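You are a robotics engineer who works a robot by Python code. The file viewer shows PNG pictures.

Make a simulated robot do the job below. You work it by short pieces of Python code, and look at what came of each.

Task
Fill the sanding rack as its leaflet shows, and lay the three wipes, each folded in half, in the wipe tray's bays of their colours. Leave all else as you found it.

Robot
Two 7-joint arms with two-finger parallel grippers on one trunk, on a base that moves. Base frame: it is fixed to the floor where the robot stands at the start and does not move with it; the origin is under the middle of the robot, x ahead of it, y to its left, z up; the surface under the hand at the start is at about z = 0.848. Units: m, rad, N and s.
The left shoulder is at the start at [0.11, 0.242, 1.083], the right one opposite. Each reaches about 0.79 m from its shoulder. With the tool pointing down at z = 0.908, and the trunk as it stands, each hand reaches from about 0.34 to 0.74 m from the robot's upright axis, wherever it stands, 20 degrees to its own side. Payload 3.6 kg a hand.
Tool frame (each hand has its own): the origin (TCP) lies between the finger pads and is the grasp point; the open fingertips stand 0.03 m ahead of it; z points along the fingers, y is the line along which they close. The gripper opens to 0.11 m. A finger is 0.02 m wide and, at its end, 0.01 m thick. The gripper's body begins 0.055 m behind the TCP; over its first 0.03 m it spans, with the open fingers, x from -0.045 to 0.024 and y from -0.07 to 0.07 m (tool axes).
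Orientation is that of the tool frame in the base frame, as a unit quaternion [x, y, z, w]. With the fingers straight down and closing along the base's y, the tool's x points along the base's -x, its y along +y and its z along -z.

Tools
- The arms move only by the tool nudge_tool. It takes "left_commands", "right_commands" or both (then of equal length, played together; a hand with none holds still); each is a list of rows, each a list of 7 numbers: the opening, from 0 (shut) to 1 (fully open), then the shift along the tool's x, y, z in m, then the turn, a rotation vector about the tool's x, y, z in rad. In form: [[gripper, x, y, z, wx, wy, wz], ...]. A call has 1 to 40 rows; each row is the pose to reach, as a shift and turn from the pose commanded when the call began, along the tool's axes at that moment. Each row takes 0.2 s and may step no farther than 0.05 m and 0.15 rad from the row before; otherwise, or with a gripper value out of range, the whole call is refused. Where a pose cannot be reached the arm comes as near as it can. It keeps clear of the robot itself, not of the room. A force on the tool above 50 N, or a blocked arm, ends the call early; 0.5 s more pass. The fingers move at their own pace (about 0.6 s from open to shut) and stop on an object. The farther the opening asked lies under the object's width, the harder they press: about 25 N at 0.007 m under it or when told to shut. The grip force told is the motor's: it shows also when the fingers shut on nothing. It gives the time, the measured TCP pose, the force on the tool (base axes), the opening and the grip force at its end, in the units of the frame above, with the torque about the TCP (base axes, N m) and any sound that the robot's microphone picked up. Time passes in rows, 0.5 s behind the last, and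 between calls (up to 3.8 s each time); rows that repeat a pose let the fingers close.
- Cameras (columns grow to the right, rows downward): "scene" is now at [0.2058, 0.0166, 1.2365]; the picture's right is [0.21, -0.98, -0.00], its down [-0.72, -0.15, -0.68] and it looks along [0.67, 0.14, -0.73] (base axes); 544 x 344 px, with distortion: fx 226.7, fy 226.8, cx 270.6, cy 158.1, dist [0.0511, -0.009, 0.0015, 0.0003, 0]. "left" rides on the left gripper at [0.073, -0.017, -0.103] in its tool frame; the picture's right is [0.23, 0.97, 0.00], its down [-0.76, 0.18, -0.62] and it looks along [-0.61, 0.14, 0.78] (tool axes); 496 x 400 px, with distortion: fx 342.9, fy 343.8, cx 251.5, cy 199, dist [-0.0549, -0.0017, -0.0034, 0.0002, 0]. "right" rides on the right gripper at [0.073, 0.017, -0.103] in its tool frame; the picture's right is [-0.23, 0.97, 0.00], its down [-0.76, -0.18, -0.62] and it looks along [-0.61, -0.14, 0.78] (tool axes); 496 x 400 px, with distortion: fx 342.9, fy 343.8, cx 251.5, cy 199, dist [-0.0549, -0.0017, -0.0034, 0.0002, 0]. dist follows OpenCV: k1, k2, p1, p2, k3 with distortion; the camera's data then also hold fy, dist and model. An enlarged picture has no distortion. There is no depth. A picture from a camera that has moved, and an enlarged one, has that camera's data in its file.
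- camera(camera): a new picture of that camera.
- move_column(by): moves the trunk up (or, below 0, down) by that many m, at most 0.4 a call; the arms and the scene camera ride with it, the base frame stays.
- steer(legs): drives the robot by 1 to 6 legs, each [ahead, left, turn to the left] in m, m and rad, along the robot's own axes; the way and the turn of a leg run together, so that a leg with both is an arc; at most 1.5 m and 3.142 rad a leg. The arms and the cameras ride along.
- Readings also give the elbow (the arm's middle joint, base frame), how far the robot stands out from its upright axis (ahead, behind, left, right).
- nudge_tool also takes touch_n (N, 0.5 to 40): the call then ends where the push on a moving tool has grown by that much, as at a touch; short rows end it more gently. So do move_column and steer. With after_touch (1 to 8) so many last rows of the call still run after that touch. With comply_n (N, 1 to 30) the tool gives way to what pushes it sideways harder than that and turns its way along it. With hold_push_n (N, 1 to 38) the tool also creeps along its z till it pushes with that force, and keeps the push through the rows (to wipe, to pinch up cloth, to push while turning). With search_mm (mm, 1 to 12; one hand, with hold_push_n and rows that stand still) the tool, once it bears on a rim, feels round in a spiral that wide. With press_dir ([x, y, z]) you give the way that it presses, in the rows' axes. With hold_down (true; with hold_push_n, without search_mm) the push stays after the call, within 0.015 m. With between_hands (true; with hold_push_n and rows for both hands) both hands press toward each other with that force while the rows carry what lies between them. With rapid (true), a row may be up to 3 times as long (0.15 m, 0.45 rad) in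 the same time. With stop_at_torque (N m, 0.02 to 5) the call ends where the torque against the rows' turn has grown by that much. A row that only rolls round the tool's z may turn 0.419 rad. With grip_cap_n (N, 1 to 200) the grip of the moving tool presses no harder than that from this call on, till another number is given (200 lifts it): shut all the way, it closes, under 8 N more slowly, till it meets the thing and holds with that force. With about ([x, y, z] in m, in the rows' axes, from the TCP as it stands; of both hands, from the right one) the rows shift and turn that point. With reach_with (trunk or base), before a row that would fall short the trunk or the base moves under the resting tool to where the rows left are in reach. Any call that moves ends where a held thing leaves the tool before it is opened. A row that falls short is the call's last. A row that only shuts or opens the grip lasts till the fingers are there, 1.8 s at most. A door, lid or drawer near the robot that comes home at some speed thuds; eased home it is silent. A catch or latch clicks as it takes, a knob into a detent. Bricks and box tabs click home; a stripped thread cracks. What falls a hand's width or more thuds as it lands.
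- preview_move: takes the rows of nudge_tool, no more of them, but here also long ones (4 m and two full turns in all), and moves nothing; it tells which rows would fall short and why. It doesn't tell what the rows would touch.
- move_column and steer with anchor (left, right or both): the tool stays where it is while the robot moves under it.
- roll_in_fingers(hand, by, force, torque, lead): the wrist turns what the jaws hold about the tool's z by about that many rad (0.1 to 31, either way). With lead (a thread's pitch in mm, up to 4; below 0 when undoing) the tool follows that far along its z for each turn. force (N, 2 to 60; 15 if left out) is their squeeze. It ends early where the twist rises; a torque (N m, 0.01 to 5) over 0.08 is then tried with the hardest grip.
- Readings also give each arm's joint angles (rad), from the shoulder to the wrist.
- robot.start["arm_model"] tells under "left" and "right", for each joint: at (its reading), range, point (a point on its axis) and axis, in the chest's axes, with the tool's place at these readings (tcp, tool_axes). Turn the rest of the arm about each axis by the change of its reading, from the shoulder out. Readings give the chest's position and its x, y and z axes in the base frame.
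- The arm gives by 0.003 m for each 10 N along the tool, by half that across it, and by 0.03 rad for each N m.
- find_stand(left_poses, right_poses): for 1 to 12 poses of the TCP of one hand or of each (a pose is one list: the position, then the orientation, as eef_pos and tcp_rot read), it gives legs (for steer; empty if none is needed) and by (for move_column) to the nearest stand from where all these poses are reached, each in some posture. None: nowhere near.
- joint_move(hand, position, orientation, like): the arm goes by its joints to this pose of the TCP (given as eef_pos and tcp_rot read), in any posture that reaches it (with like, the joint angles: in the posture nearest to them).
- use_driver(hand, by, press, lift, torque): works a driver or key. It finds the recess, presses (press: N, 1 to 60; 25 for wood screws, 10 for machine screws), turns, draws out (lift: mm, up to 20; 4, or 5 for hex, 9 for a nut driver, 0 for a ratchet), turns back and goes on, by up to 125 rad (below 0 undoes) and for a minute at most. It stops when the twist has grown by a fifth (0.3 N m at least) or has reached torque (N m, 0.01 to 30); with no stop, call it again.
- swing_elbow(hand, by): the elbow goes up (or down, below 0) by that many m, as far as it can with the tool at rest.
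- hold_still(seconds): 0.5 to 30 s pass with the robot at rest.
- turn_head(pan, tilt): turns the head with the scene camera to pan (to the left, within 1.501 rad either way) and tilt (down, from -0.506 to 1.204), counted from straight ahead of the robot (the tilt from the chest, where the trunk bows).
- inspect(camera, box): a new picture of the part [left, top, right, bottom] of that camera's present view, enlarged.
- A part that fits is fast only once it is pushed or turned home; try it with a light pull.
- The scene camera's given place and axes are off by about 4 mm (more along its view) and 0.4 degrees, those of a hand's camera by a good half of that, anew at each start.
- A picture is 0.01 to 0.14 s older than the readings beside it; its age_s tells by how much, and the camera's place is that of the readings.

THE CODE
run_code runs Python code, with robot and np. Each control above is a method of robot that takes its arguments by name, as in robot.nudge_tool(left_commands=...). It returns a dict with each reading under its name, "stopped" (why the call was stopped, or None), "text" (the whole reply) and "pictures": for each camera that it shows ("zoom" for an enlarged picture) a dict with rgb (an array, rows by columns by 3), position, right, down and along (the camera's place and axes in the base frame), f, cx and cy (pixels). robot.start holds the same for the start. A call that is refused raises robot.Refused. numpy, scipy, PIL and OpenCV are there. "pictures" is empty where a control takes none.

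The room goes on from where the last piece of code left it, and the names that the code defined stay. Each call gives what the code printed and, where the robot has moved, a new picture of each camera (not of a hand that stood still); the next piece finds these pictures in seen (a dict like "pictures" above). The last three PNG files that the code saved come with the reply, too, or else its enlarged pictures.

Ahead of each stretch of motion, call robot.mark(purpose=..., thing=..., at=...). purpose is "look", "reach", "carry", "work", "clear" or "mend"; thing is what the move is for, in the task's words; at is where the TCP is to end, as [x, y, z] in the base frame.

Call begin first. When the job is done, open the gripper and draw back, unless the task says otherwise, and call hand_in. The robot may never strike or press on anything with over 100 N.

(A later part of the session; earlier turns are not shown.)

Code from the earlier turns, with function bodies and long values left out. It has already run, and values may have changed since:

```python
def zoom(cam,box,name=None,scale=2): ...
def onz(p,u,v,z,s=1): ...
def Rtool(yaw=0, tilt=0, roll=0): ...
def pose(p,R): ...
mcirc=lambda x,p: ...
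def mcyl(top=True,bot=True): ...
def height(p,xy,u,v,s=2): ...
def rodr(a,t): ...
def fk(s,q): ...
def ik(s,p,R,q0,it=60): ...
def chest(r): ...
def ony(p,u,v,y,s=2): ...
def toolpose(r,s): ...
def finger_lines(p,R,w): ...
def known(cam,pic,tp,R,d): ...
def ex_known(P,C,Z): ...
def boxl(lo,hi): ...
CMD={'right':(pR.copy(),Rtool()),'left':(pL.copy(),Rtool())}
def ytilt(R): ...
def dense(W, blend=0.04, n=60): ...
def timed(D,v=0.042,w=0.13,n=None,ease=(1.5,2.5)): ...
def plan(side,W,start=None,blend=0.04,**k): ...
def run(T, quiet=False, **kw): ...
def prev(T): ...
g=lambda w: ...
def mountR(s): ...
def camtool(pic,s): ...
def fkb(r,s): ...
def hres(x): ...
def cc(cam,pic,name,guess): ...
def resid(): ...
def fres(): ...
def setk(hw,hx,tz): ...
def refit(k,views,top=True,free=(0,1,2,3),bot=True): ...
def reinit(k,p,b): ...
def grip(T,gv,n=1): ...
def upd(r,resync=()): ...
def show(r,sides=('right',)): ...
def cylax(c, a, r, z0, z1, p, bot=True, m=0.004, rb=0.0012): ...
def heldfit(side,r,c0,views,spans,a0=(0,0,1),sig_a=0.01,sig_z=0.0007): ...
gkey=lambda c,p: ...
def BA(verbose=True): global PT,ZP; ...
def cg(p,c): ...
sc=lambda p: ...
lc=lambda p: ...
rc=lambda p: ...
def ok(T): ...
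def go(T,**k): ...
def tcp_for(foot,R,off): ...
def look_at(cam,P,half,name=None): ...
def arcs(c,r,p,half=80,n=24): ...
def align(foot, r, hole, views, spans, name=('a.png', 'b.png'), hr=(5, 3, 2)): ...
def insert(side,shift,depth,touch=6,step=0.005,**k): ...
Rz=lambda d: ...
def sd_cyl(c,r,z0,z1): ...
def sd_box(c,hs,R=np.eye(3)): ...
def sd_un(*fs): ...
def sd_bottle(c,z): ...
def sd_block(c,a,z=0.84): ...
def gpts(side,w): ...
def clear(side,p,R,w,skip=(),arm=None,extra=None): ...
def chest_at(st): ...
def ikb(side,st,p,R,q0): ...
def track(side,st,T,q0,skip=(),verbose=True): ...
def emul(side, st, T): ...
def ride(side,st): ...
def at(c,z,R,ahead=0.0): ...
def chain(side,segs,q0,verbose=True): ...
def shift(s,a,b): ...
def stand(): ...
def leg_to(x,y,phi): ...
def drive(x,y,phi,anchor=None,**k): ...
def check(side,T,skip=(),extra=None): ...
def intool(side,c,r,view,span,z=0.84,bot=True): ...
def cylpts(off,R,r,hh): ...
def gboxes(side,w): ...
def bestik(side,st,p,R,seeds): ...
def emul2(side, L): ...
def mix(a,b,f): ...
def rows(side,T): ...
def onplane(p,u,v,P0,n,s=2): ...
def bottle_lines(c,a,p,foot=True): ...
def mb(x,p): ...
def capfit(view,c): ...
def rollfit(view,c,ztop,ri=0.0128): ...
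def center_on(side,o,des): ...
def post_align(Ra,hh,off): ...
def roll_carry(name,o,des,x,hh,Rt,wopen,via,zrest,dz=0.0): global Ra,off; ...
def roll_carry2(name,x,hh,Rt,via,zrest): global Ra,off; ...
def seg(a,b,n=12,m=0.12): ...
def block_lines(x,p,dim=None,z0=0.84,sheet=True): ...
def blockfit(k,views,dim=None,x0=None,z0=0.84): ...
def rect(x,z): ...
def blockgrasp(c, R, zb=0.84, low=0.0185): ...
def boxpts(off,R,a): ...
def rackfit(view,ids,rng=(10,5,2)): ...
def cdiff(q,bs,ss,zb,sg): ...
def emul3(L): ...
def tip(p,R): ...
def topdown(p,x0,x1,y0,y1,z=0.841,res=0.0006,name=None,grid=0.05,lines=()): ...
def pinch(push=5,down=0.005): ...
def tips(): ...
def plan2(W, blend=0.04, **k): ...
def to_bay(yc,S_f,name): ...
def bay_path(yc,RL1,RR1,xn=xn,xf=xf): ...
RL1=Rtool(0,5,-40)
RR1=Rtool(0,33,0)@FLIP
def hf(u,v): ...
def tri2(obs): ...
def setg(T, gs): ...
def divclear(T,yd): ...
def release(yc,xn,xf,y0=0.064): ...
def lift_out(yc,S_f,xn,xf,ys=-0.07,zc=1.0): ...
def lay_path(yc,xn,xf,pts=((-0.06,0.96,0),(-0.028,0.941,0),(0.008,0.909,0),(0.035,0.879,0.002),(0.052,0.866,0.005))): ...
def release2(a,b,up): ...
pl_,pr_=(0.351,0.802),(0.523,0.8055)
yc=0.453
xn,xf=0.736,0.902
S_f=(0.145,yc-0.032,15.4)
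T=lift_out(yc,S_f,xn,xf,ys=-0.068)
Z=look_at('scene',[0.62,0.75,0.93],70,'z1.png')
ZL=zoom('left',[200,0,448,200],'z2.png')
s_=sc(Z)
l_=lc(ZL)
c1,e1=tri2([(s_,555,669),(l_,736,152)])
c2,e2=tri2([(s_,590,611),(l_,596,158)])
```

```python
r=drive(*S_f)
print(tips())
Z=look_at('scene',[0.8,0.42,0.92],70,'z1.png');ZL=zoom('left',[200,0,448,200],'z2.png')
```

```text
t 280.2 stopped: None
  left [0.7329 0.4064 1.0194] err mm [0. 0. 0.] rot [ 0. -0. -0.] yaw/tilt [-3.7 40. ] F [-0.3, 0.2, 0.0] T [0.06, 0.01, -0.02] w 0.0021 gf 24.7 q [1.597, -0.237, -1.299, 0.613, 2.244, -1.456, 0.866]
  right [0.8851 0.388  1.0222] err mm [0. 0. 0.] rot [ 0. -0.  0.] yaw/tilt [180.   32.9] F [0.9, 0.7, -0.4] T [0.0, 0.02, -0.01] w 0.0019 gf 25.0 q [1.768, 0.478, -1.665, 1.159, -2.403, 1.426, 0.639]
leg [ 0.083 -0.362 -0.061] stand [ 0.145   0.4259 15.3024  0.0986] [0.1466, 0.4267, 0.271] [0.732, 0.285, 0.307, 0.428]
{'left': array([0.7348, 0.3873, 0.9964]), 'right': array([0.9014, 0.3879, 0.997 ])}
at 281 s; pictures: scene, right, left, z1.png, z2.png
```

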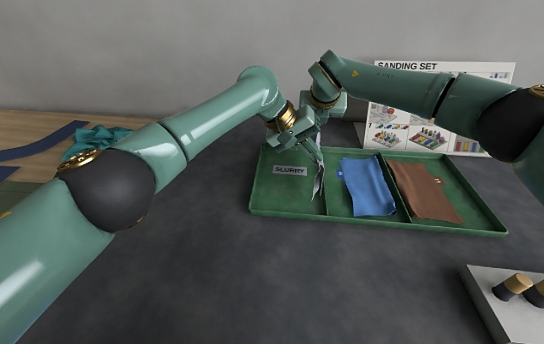

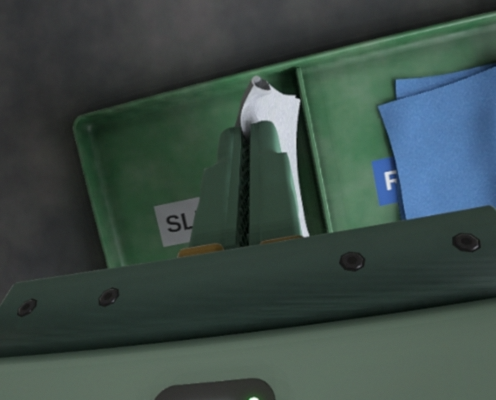

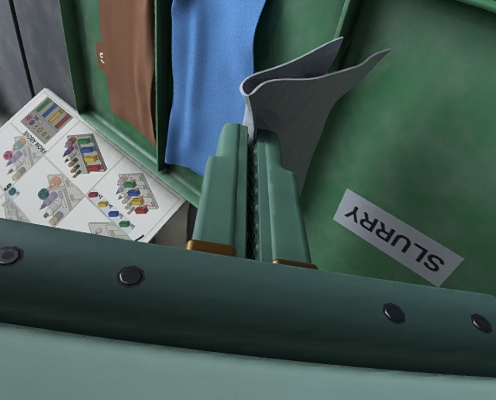

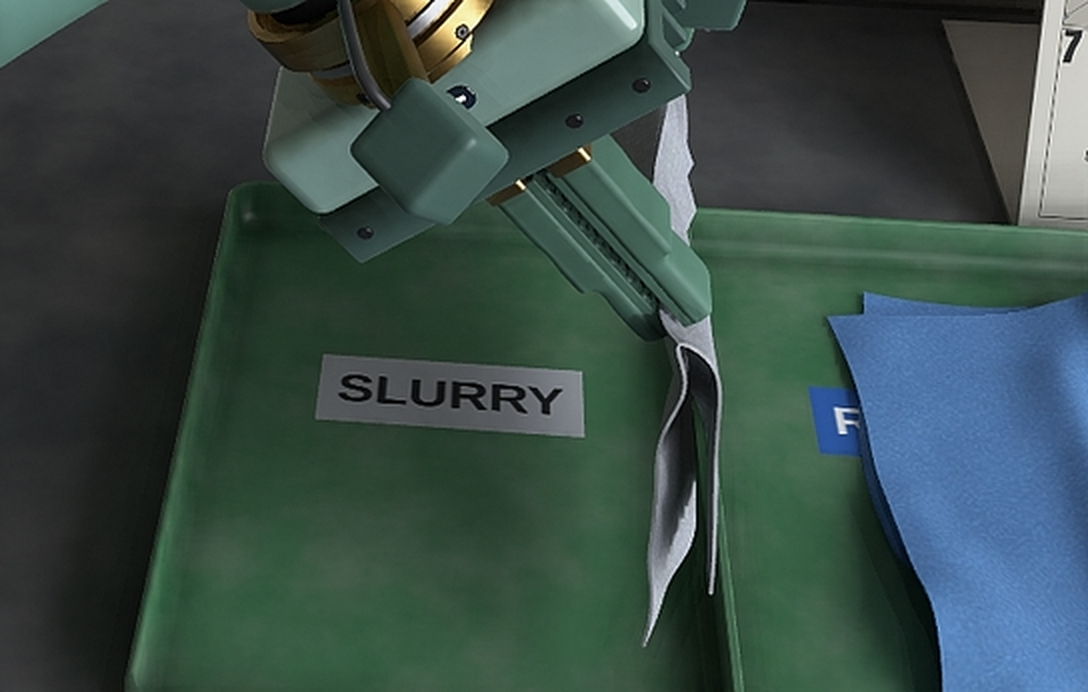

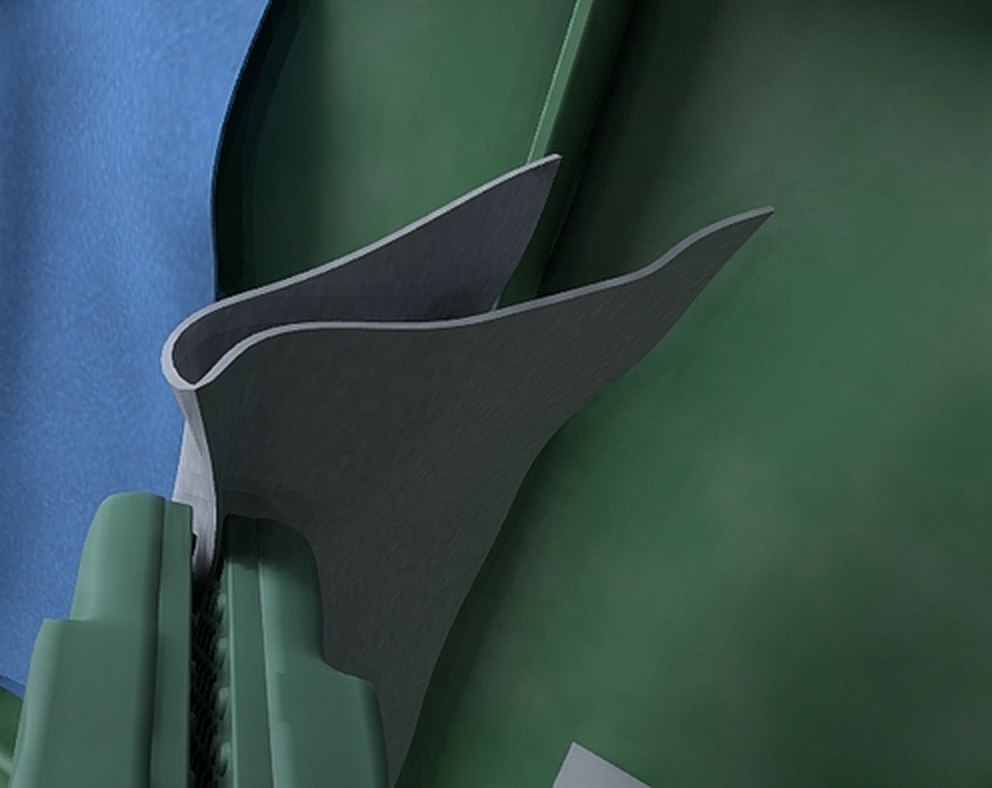

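```python
W=[([xn,y,z+dz],RL1,[xf,y,z],RR1,0.015) for y,z,dz in((0.400,0.974,0),(0.408,0.96,0),(0.419,0.937,0),(0.448,0.908,0),(0.475,0.88,0.002),(0.493,0.866,0.004))]
T=plan2(W,v=0.014,w=0.09,ease=(2,3))
print(divclear(T,0.556))
robot.mark(purpose='carry',thing='grey wipe',at=list(T['right'][-1][0]))
r=go(T)
Z=look_at('scene',[0.8,0.45,0.87],70,'z1.png')
```

```text
{'left': (np.float64(29.4), np.float64(0.8595)), 'right': (np.float64(44.0), np.float64(0.8606))}
t 284.7 stopped: None
  left [0.7353 0.5134 0.8929] err mm [ 1.3  1.1 -0. ] rot [ 6. -3.  2.] yaw/tilt [-4.2 39.9] F [0.0, -0.3, 0.2] T [0.02, 0.04, 0.02] w 0.0021 gf 24.6 q [1.363, -0.054, -1.25, 0.606, 2.161, -1.407, 0.562]
  right [0.8846 0.4954 0.8921] err mm [-1.   2.4  1. ] rot [-2.  2.  0.] yaw/tilt [-180.    32.9] F [0.3, -0.5, 0.2] T [0.01, 0.0, -0.01] w 0.0019 gf 25.3 q [1.506, 0.023, -1.635, 0.55, -2.433, 1.162, 0.684]
  * left joints allow a turn about the tool's z of [3.491, -1.222]
  * right joints allow a turn about the tool's z of [2.443, -3.84]
at 285 s; pictures: scene, right, left, z1.png
```

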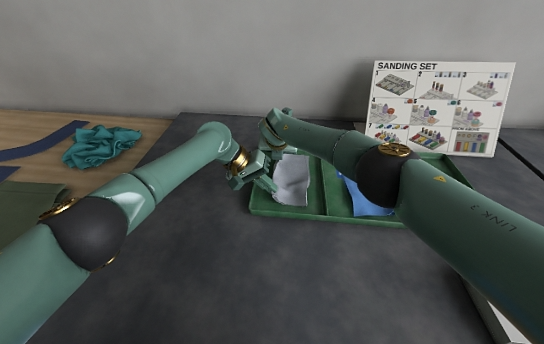

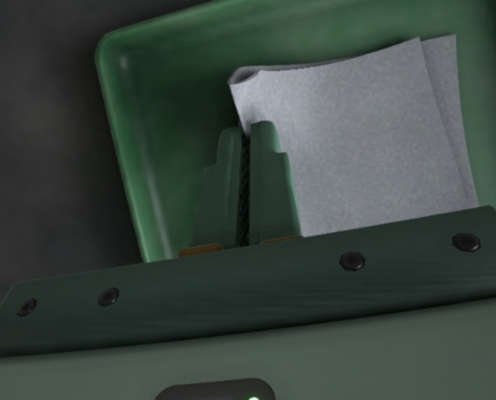

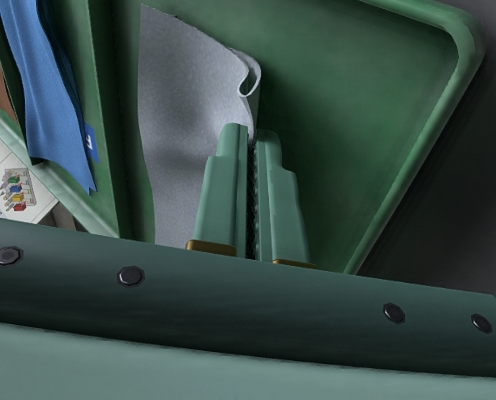

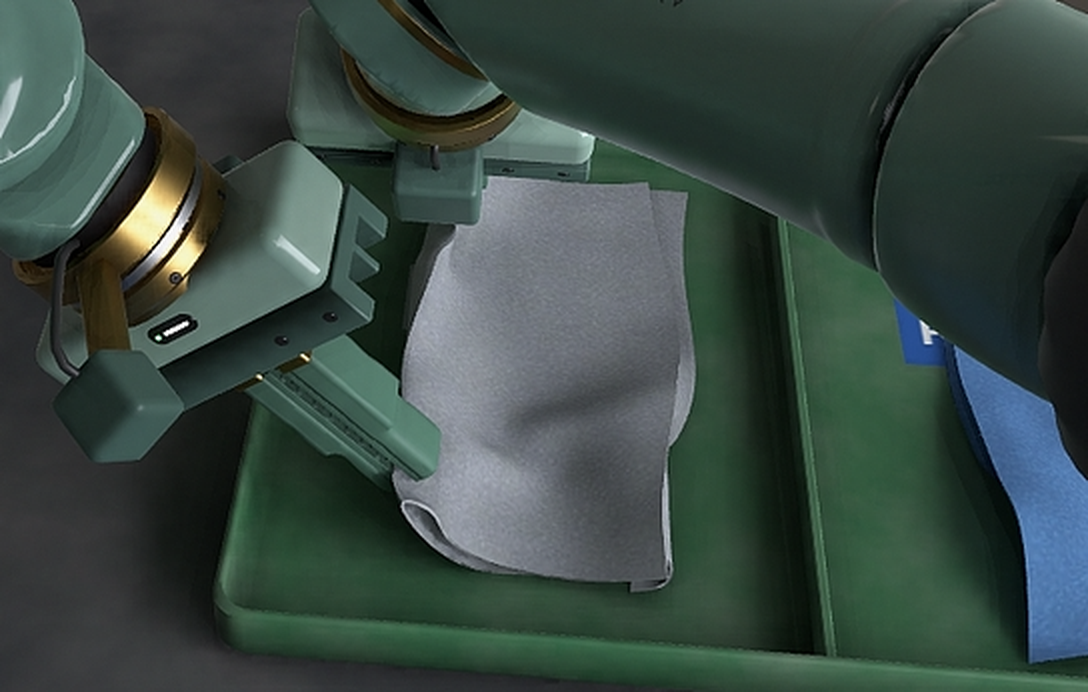

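```python
s_=sc(Z)
for u,v,z in((631,591,.845),(671,580,.848),(663,582,.853),(669,448,.85),(695,375,.848),(686,192,.845),(648,183,.847),(228,600,.86)): print((u,v),onz(s_,u,v,z,2).round(3))
Z1=look_at('scene',[0.73,0.42,0.85],26,'z1.png')
ZL=zoom('left',[110,0,290,145],'z2.png')
```

```text
(631, 591) [0.707 0.415 0.845]
(671, 580) [0.711 0.401 0.848]
(663, 582) [0.706 0.405 0.853]
(669, 448) [0.772 0.402 0.85 ]
(695, 375) [0.814 0.391 0.848]
(686, 192) [0.933 0.393 0.845]
(648, 183) [0.935 0.41  0.847]
(228, 600) [0.675 0.553 0.86 ]
at 285 s; pictures: z1.png, z2.png
```

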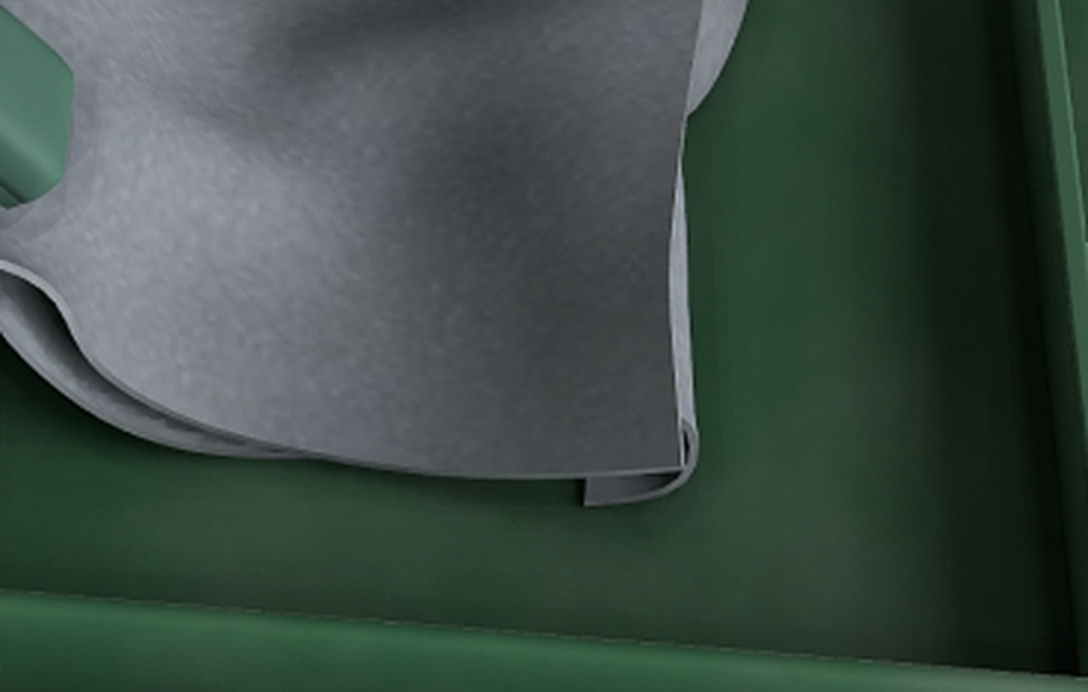

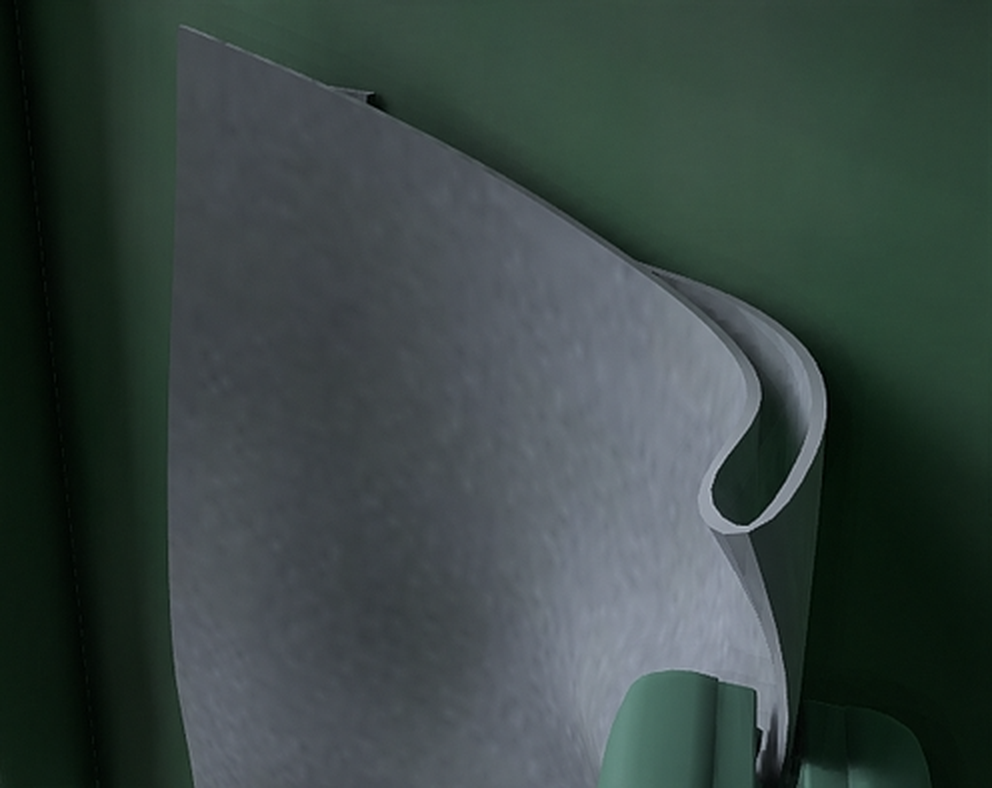

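```python
W=[([xn,yl,z],RL1,[xf,yr,z],RR1,0.02) for yl,yr,z in((0.465,0.465,0.905),(0.425,0.43,0.95),(0.388,0.401,0.982))]
T=plan2(W,v=0.018,w=0.09,ease=(2,4))
robot.mark(purpose='mend',thing='grey wipe',at=list(T['right'][-1][0]))
r=go(T)
Z=look_at('scene',[0.78,0.40,0.91],60,'z1.png');ZL=zoom('left',[200,0,448,200],'z2.png')
```

```text
t 287.6 stopped: None
  left [0.7357 0.4078 1.0042] err mm [ 1.8  0.6 -0.7] rot [-0. -4.  2.] yaw/tilt [-4.3 40.3] F [-0.5, 0.6, -0.1] T [0.03, 0.01, 0.01] w 0.0021 gf 25.6 q [1.566, -0.241, -1.292, 0.6, 2.217, -1.431, 0.829]
  right [0.8845 0.4023 1.0089] err mm [-1.2  1.3  1.8] rot [-1.  1.  1.] yaw/tilt [-180.   33.] F [-0.3, -0.6, 0.8] T [0.01, 0.01, 0.03] w 0.0019 gf 25.2 q [1.738, 0.438, -1.665, 1.124, -2.416, 1.405, 0.663]
  * left joints allow a turn about the tool's z of [3.84, -1.222]
  * right joints allow a turn about the tool's z of [2.618, -3.84]
at 288 s; pictures: scene, right, left, z1.png, z2.png
```

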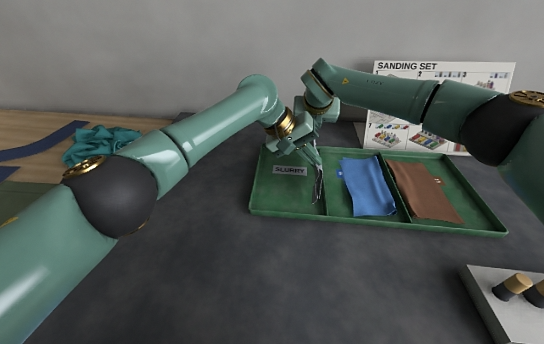

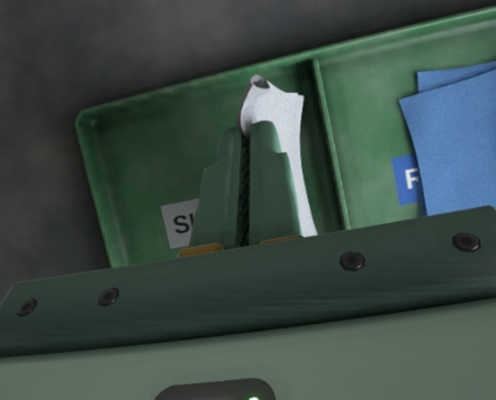

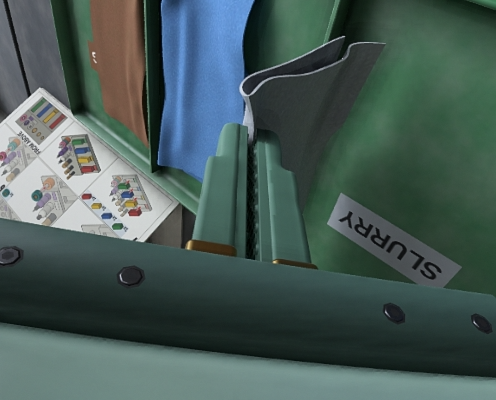

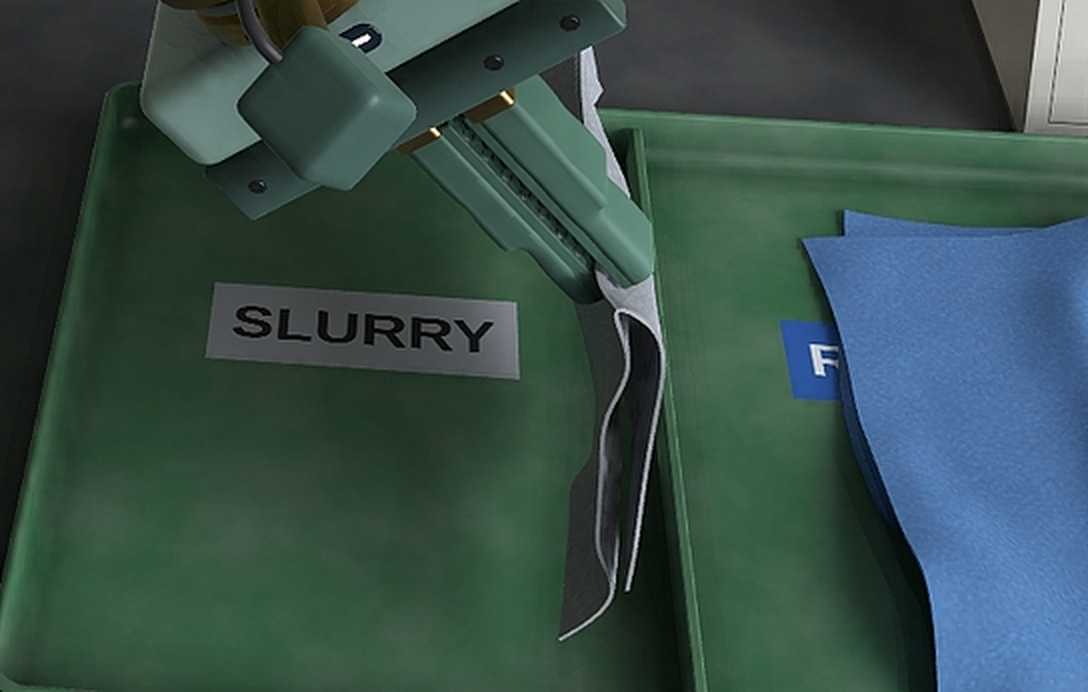

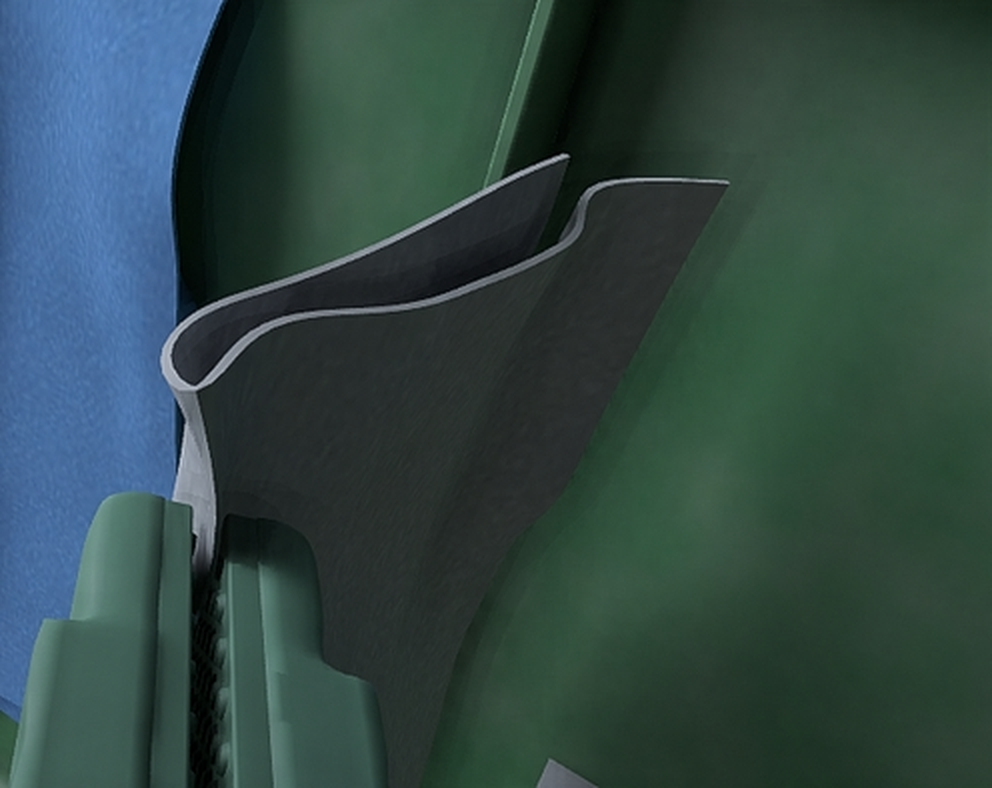

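```python
Z=look_at('scene',[0.78,0.40,0.91],60,'z1.png');ZL=zoom('left',[200,0,448,200],'z2.png')
```

```text
at 288 s; pictures: z1.png, z2.png
```

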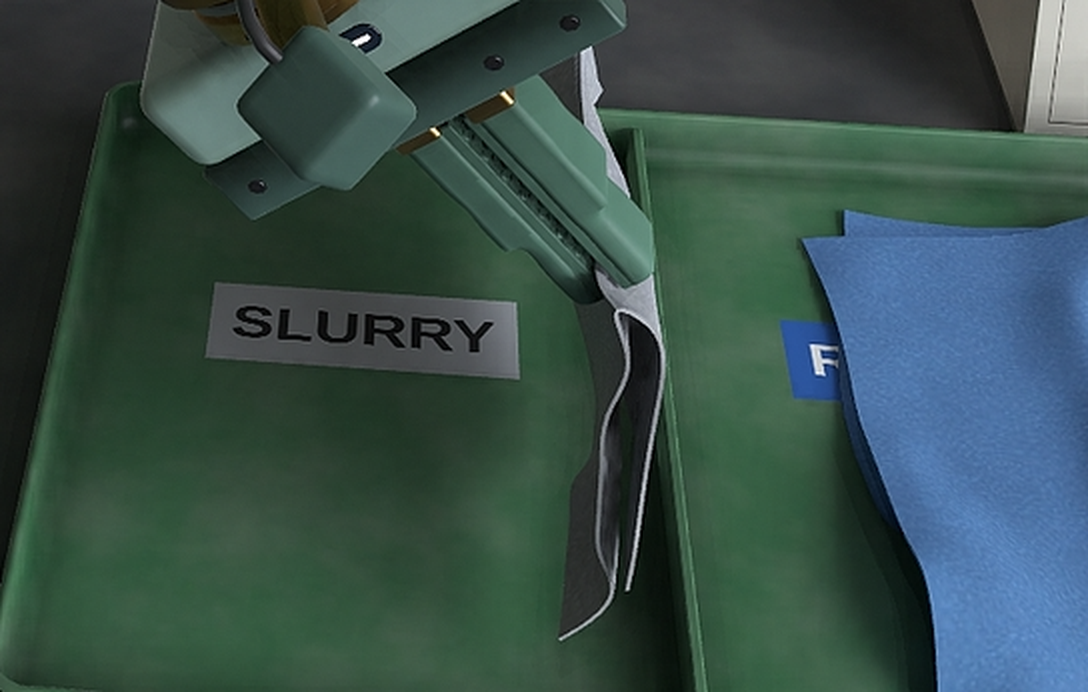

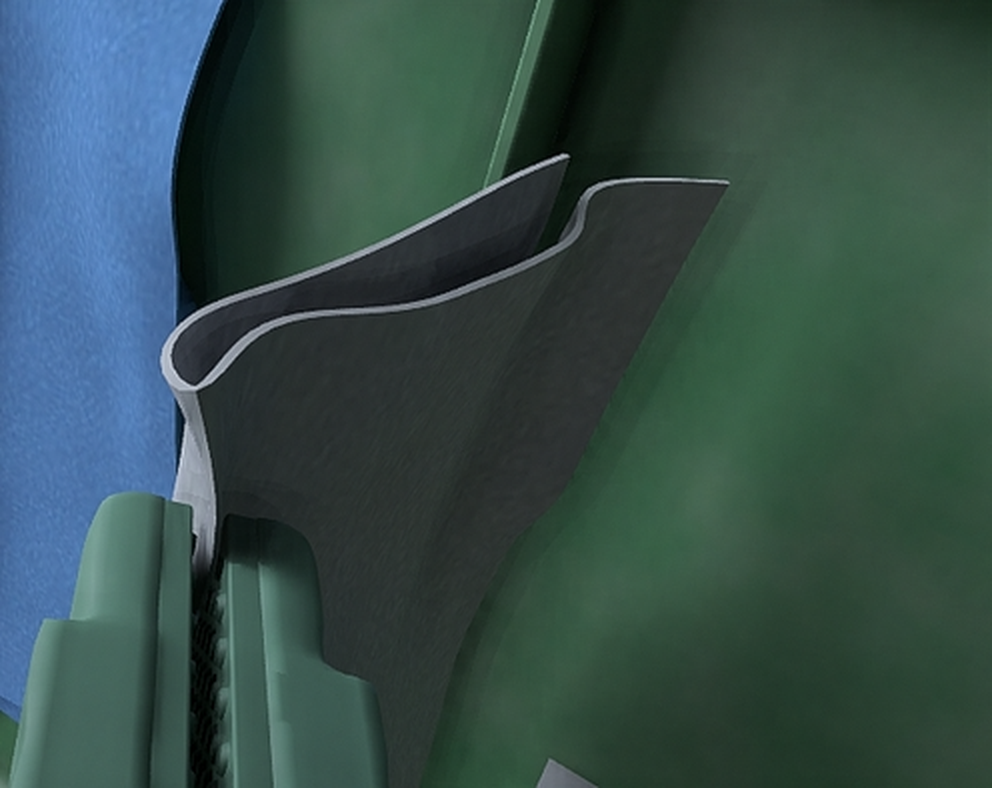

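```python
s_=sc(Z);l_=lc(ZL)
print('corner',tri2([(s_,560,639),(l_,727,182)]));print('crease',tri2([(s_,612,597),(l_,597,188)]));print('top corner',tri2([(s_,628,590),(l_,566,155)]))
print('kink',tri2([(s_,571,487),(l_,562,492)]))
for u,v in((520,540),(470,630),(430,760)): print(onz(l_,u,v,0.865,2).round(3))
print(tips())
```

```text
corner (array([0.7089, 0.39  , 0.8582]), [0.5, 0.5])
crease (array([0.7119, 0.3768, 0.8759]), [0.6, 0.6])
top corner (array([0.7068, 0.374 , 0.8854]), [0.4, 0.4])
kink (array([0.7655, 0.386 , 0.8642]), [0.7, 0.7])
[0.778 0.381 0.865]
[0.802 0.378 0.865]
[0.837 0.38  0.865]
{'left': array([0.736, 0.388, 0.982]), 'right': array([0.902, 0.401, 0.982])}
at 288 s; pictures: none, as the robot has not moved
```

```python
W=[([xn,yl,z],RL1,[xf,yr,z],RR1,0.01) for yl,yr,z in((0.390,0.402,0.968),(0.412,0.41,0.961),(0.436,0.421,0.949))]
T=plan2(W,v=0.011,w=0.09,ease=(1,2))
robot.mark(purpose='mend',thing='grey wipe',at=list(tip([xf,0.495,0.866],RR1)[0]))
r=go(T)
Z=look_at('scene',[0.76,0.42,0.89],50,'z1.png');ZL=zoom('left',[200,0,448,200],'z2.png')
```

```text
t 290.1 stopped: None
  left [0.7336 0.4561 0.9718] err mm [-0.4  0.8 -0.1] rot [ 0. -3.  3.] yaw/tilt [-4.2 40.3] F [-0.2, -0.3, -0.1] T [0.06, 0.02, -0.01] w 0.0021 gf 24.8 q [1.491, -0.105, -1.281, 0.721, 2.189, -1.426, 0.791]
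  right [0.8849 0.4232 0.9751] err mm [-0.8  2.2  1. ] rot [-2.  3. -0.] yaw/tilt [180.   32.8] F [-0.3, -0.6, 0.2] T [0.01, 0.04, 0.01] w 0.0019 gf 24.8 q [1.676, 0.368, -1.667, 1.049, -2.44, 1.353, 0.705]
  * left joints allow a turn about the tool's z of [3.84, -2.443]
  * right joints allow a turn about the tool's z of [2.443, -3.84]
at 290 s; pictures: scene, right, left, z1.png, z2.png
```

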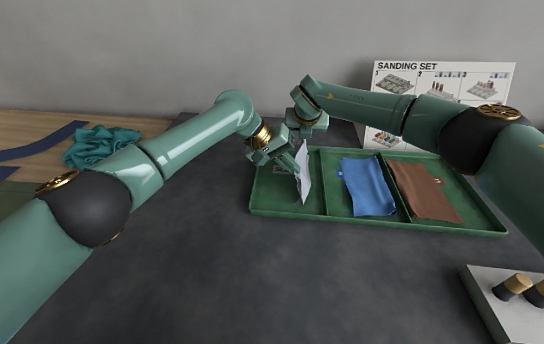

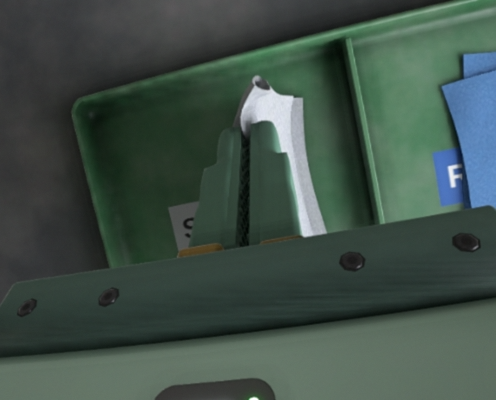

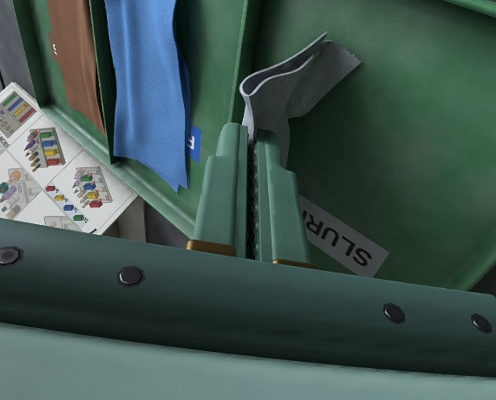

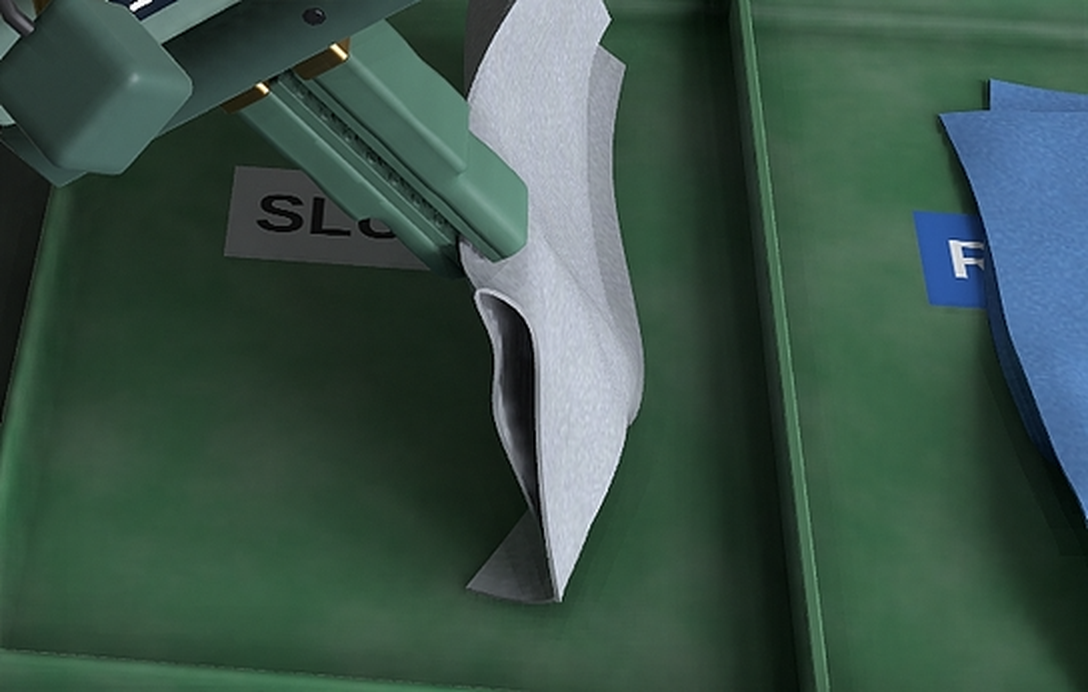

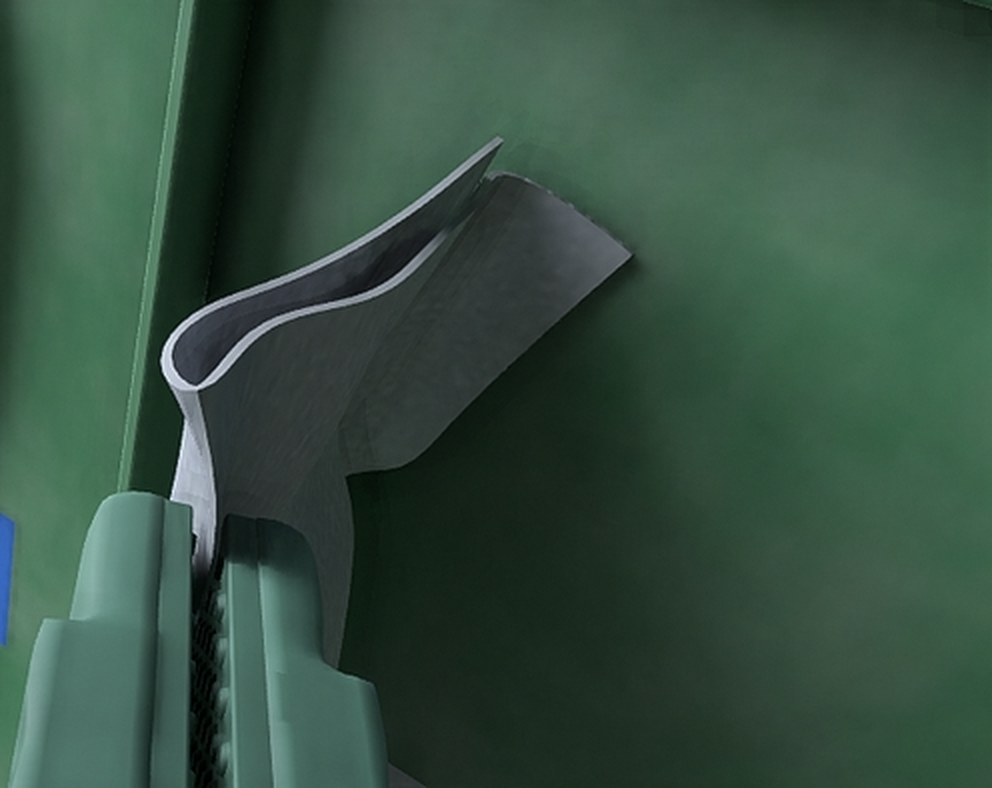

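```python
s_=sc(Z);l_=lc(ZL)
print('corner',tri2([(s_,467,588),(l_,632,256)]),'top corner',tri2([(s_,561,600),(l_,500,139)]))
S_now=tuple(stand()[:3])
for dx in (0,-0.012):
  for RL in (RL1,Rtool(0,10,-40),Rtool(0,8,-48)):
    print(dx,emul3([(S_now,tip([xn+dx,y,z],RL),tip([xf+dx,y+0.01,z],RR1)) for y,z in((0.38,0.995),(0.33,0.993),(0.33,0.972),(0.44,0.94),(0.38,0.941),(0.455,0.868))])[:300])
```

```text
corner (array([0.7165, 0.4346, 0.8447]), [0.4, 0.4]) top corner (array([0.7052, 0.4122, 0.8568]), [0.1, 0.1])
0 left hand would fall short: row 2, 3 (row 2: joint 2 at its end (1 is at the shoulder); short by 0.016 m and 0.0 rad; another posture of the arm reaches the last pose; with reach_with the robot looks for a place from which the rows are in reach)
0 every row is in reach
0 every row is in reach
-0.012 every row is in reach
-0.012 every row is in reach
-0.012 every row is in reach
at 290 s; pictures: scene
```

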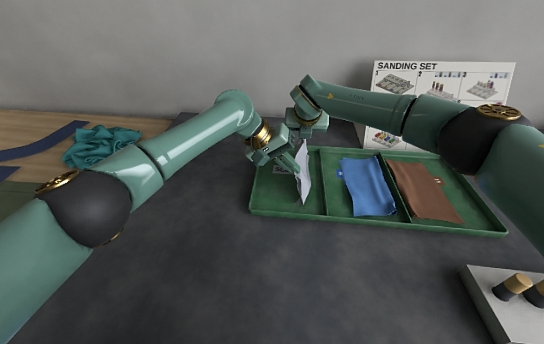

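```python
xa,xb=xn-0.011,xf-0.011
W=[([xa,yl,z],RL1,[xb,yr,z],RR1,0.015) for yl,yr,z in((0.41,0.41,0.993),(0.335,0.347,0.994),(0.326,0.34,0.972))]
T=plan2(W,v=0.018,w=0.09,ease=(2,4))
robot.mark(purpose='mend',thing='grey wipe',at=list(T['right'][-1][0]))
r=go(T)
Z=look_at('scene',[0.76,0.34,0.90],55,'z1.png');ZL=zoom('left',[200,0,448,200],'z2.png')
```

```text
t 293.3 stopped: None
  left [0.7233 0.3467 0.995 ] err mm [0.3 1.5 0.1] rot [ 0. -5.  3.] yaw/tilt [-4.3 40.3] F [0.8, 1.0, -0.5] T [-0.02, 0.03, 0.05] w 0.0021 gf 25.4 q [1.628, -0.408, -1.566, 0.44, 2.452, -1.292, 0.749]
  right [0.8744 0.3405 0.997 ] err mm [-0.3  0.5 -0.1] rot [-3.  2. -0.] yaw/tilt [180.   32.9] F [0.1, 0.4, -0.3] T [-0.01, 0.01, -0.02] w 0.0019 gf 24.7 q [1.724, 0.634, -1.67, 1.316, -2.436, 1.381, 0.681]
  * left joints allow a turn about the tool's z of [3.665, -1.222]
  * right joints allow a turn about the tool's z of [2.618, -3.84]
at 294 s; pictures: scene, right, left, z1.png, z2.png
```

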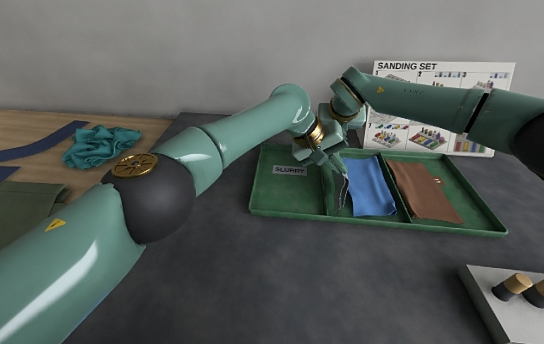

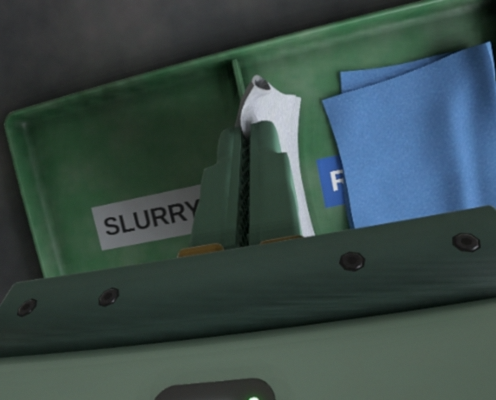

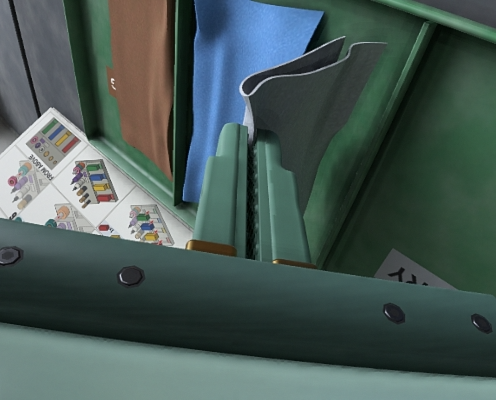

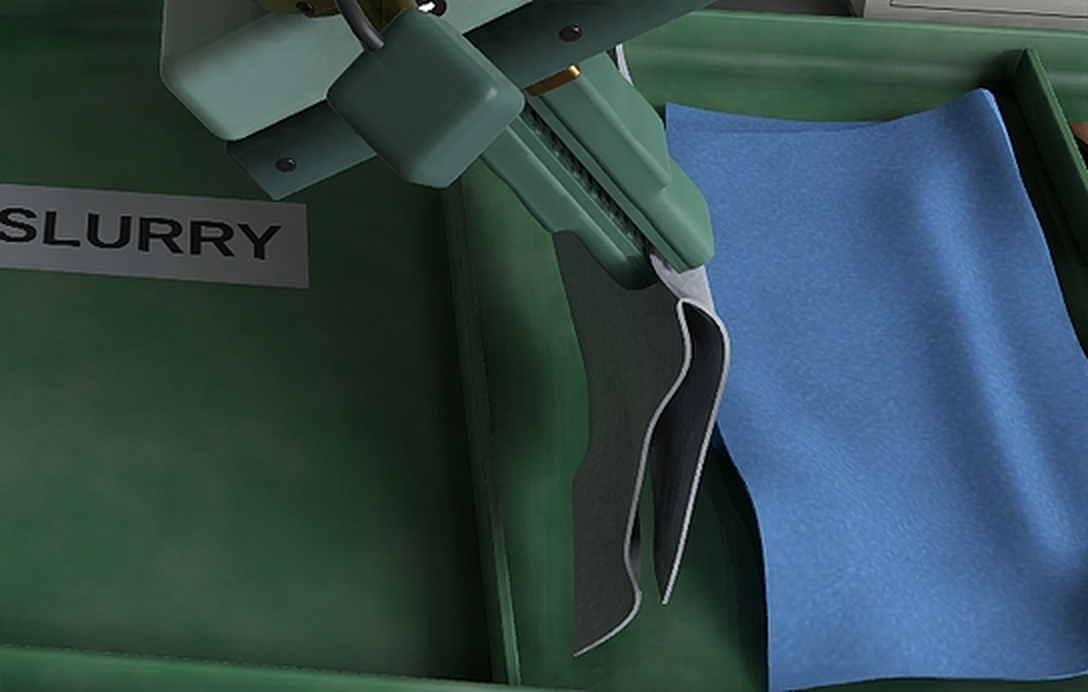

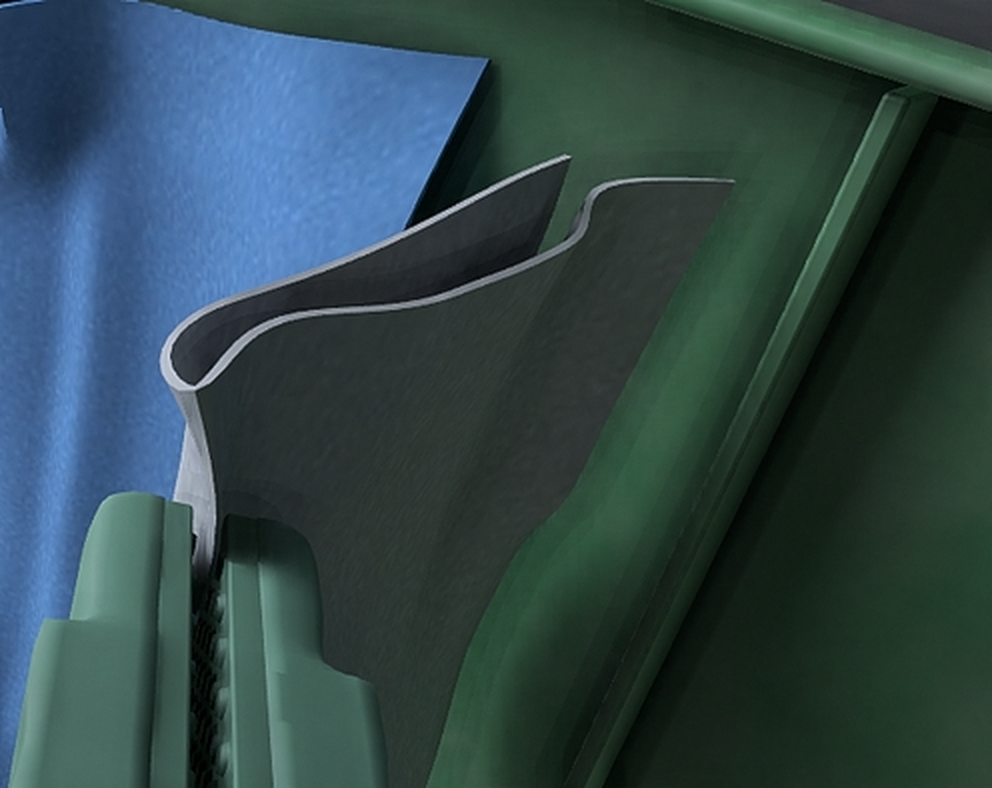

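```python
W=[([xa+dx,yl,z],RL1,[xb+dx,yr,z],RR1,0.015) for dx,yl,yr,z in((0.002,0.378,0.385,0.97),(0.006,0.425,0.428,0.952),(0.008,0.468,0.468,0.926))]
T=plan2(W,v=0.015,w=0.09,ease=(2,3))
robot.mark(purpose='mend',thing='grey wipe',at=list(T['right'][-1][0]))
r=go(T)
Z=look_at('scene',[0.78,0.41,0.88],55,'z1.png');ZL=zoom('left',[130,0,380,200],'z2.png')
```

```text
t 297.0 stopped: None
  left [0.7321 0.4879 0.9484] err mm [ 1.1  0.6 -0.5] rot [-0. -3.  1.] yaw/tilt [-4.3 40.3] F [0.3, -1.0, 0.1] T [0.04, -0.01, 0.02] w 0.0021 gf 24.6 q [1.532, -0.012, -1.513, 0.763, 2.391, -1.306, 0.665]
  right [0.8813 0.4703 0.9523] err mm [-1.3  2.3  1.2] rot [-1. -0.  0.] yaw/tilt [-180.   33.] F [-0.6, -0.3, 0.4] T [0.03, -0.01, -0.01] w 0.0019 gf 24.9 q [1.625, 0.204, -1.656, 0.869, -2.452, 1.319, 0.716]
  * left joints allow a turn about the tool's z of [3.84, -1.222]
  * right joints allow a turn about the tool's z of [2.443, -3.84]
at 297 s; pictures: scene, right, left, z1.png, z2.png
```

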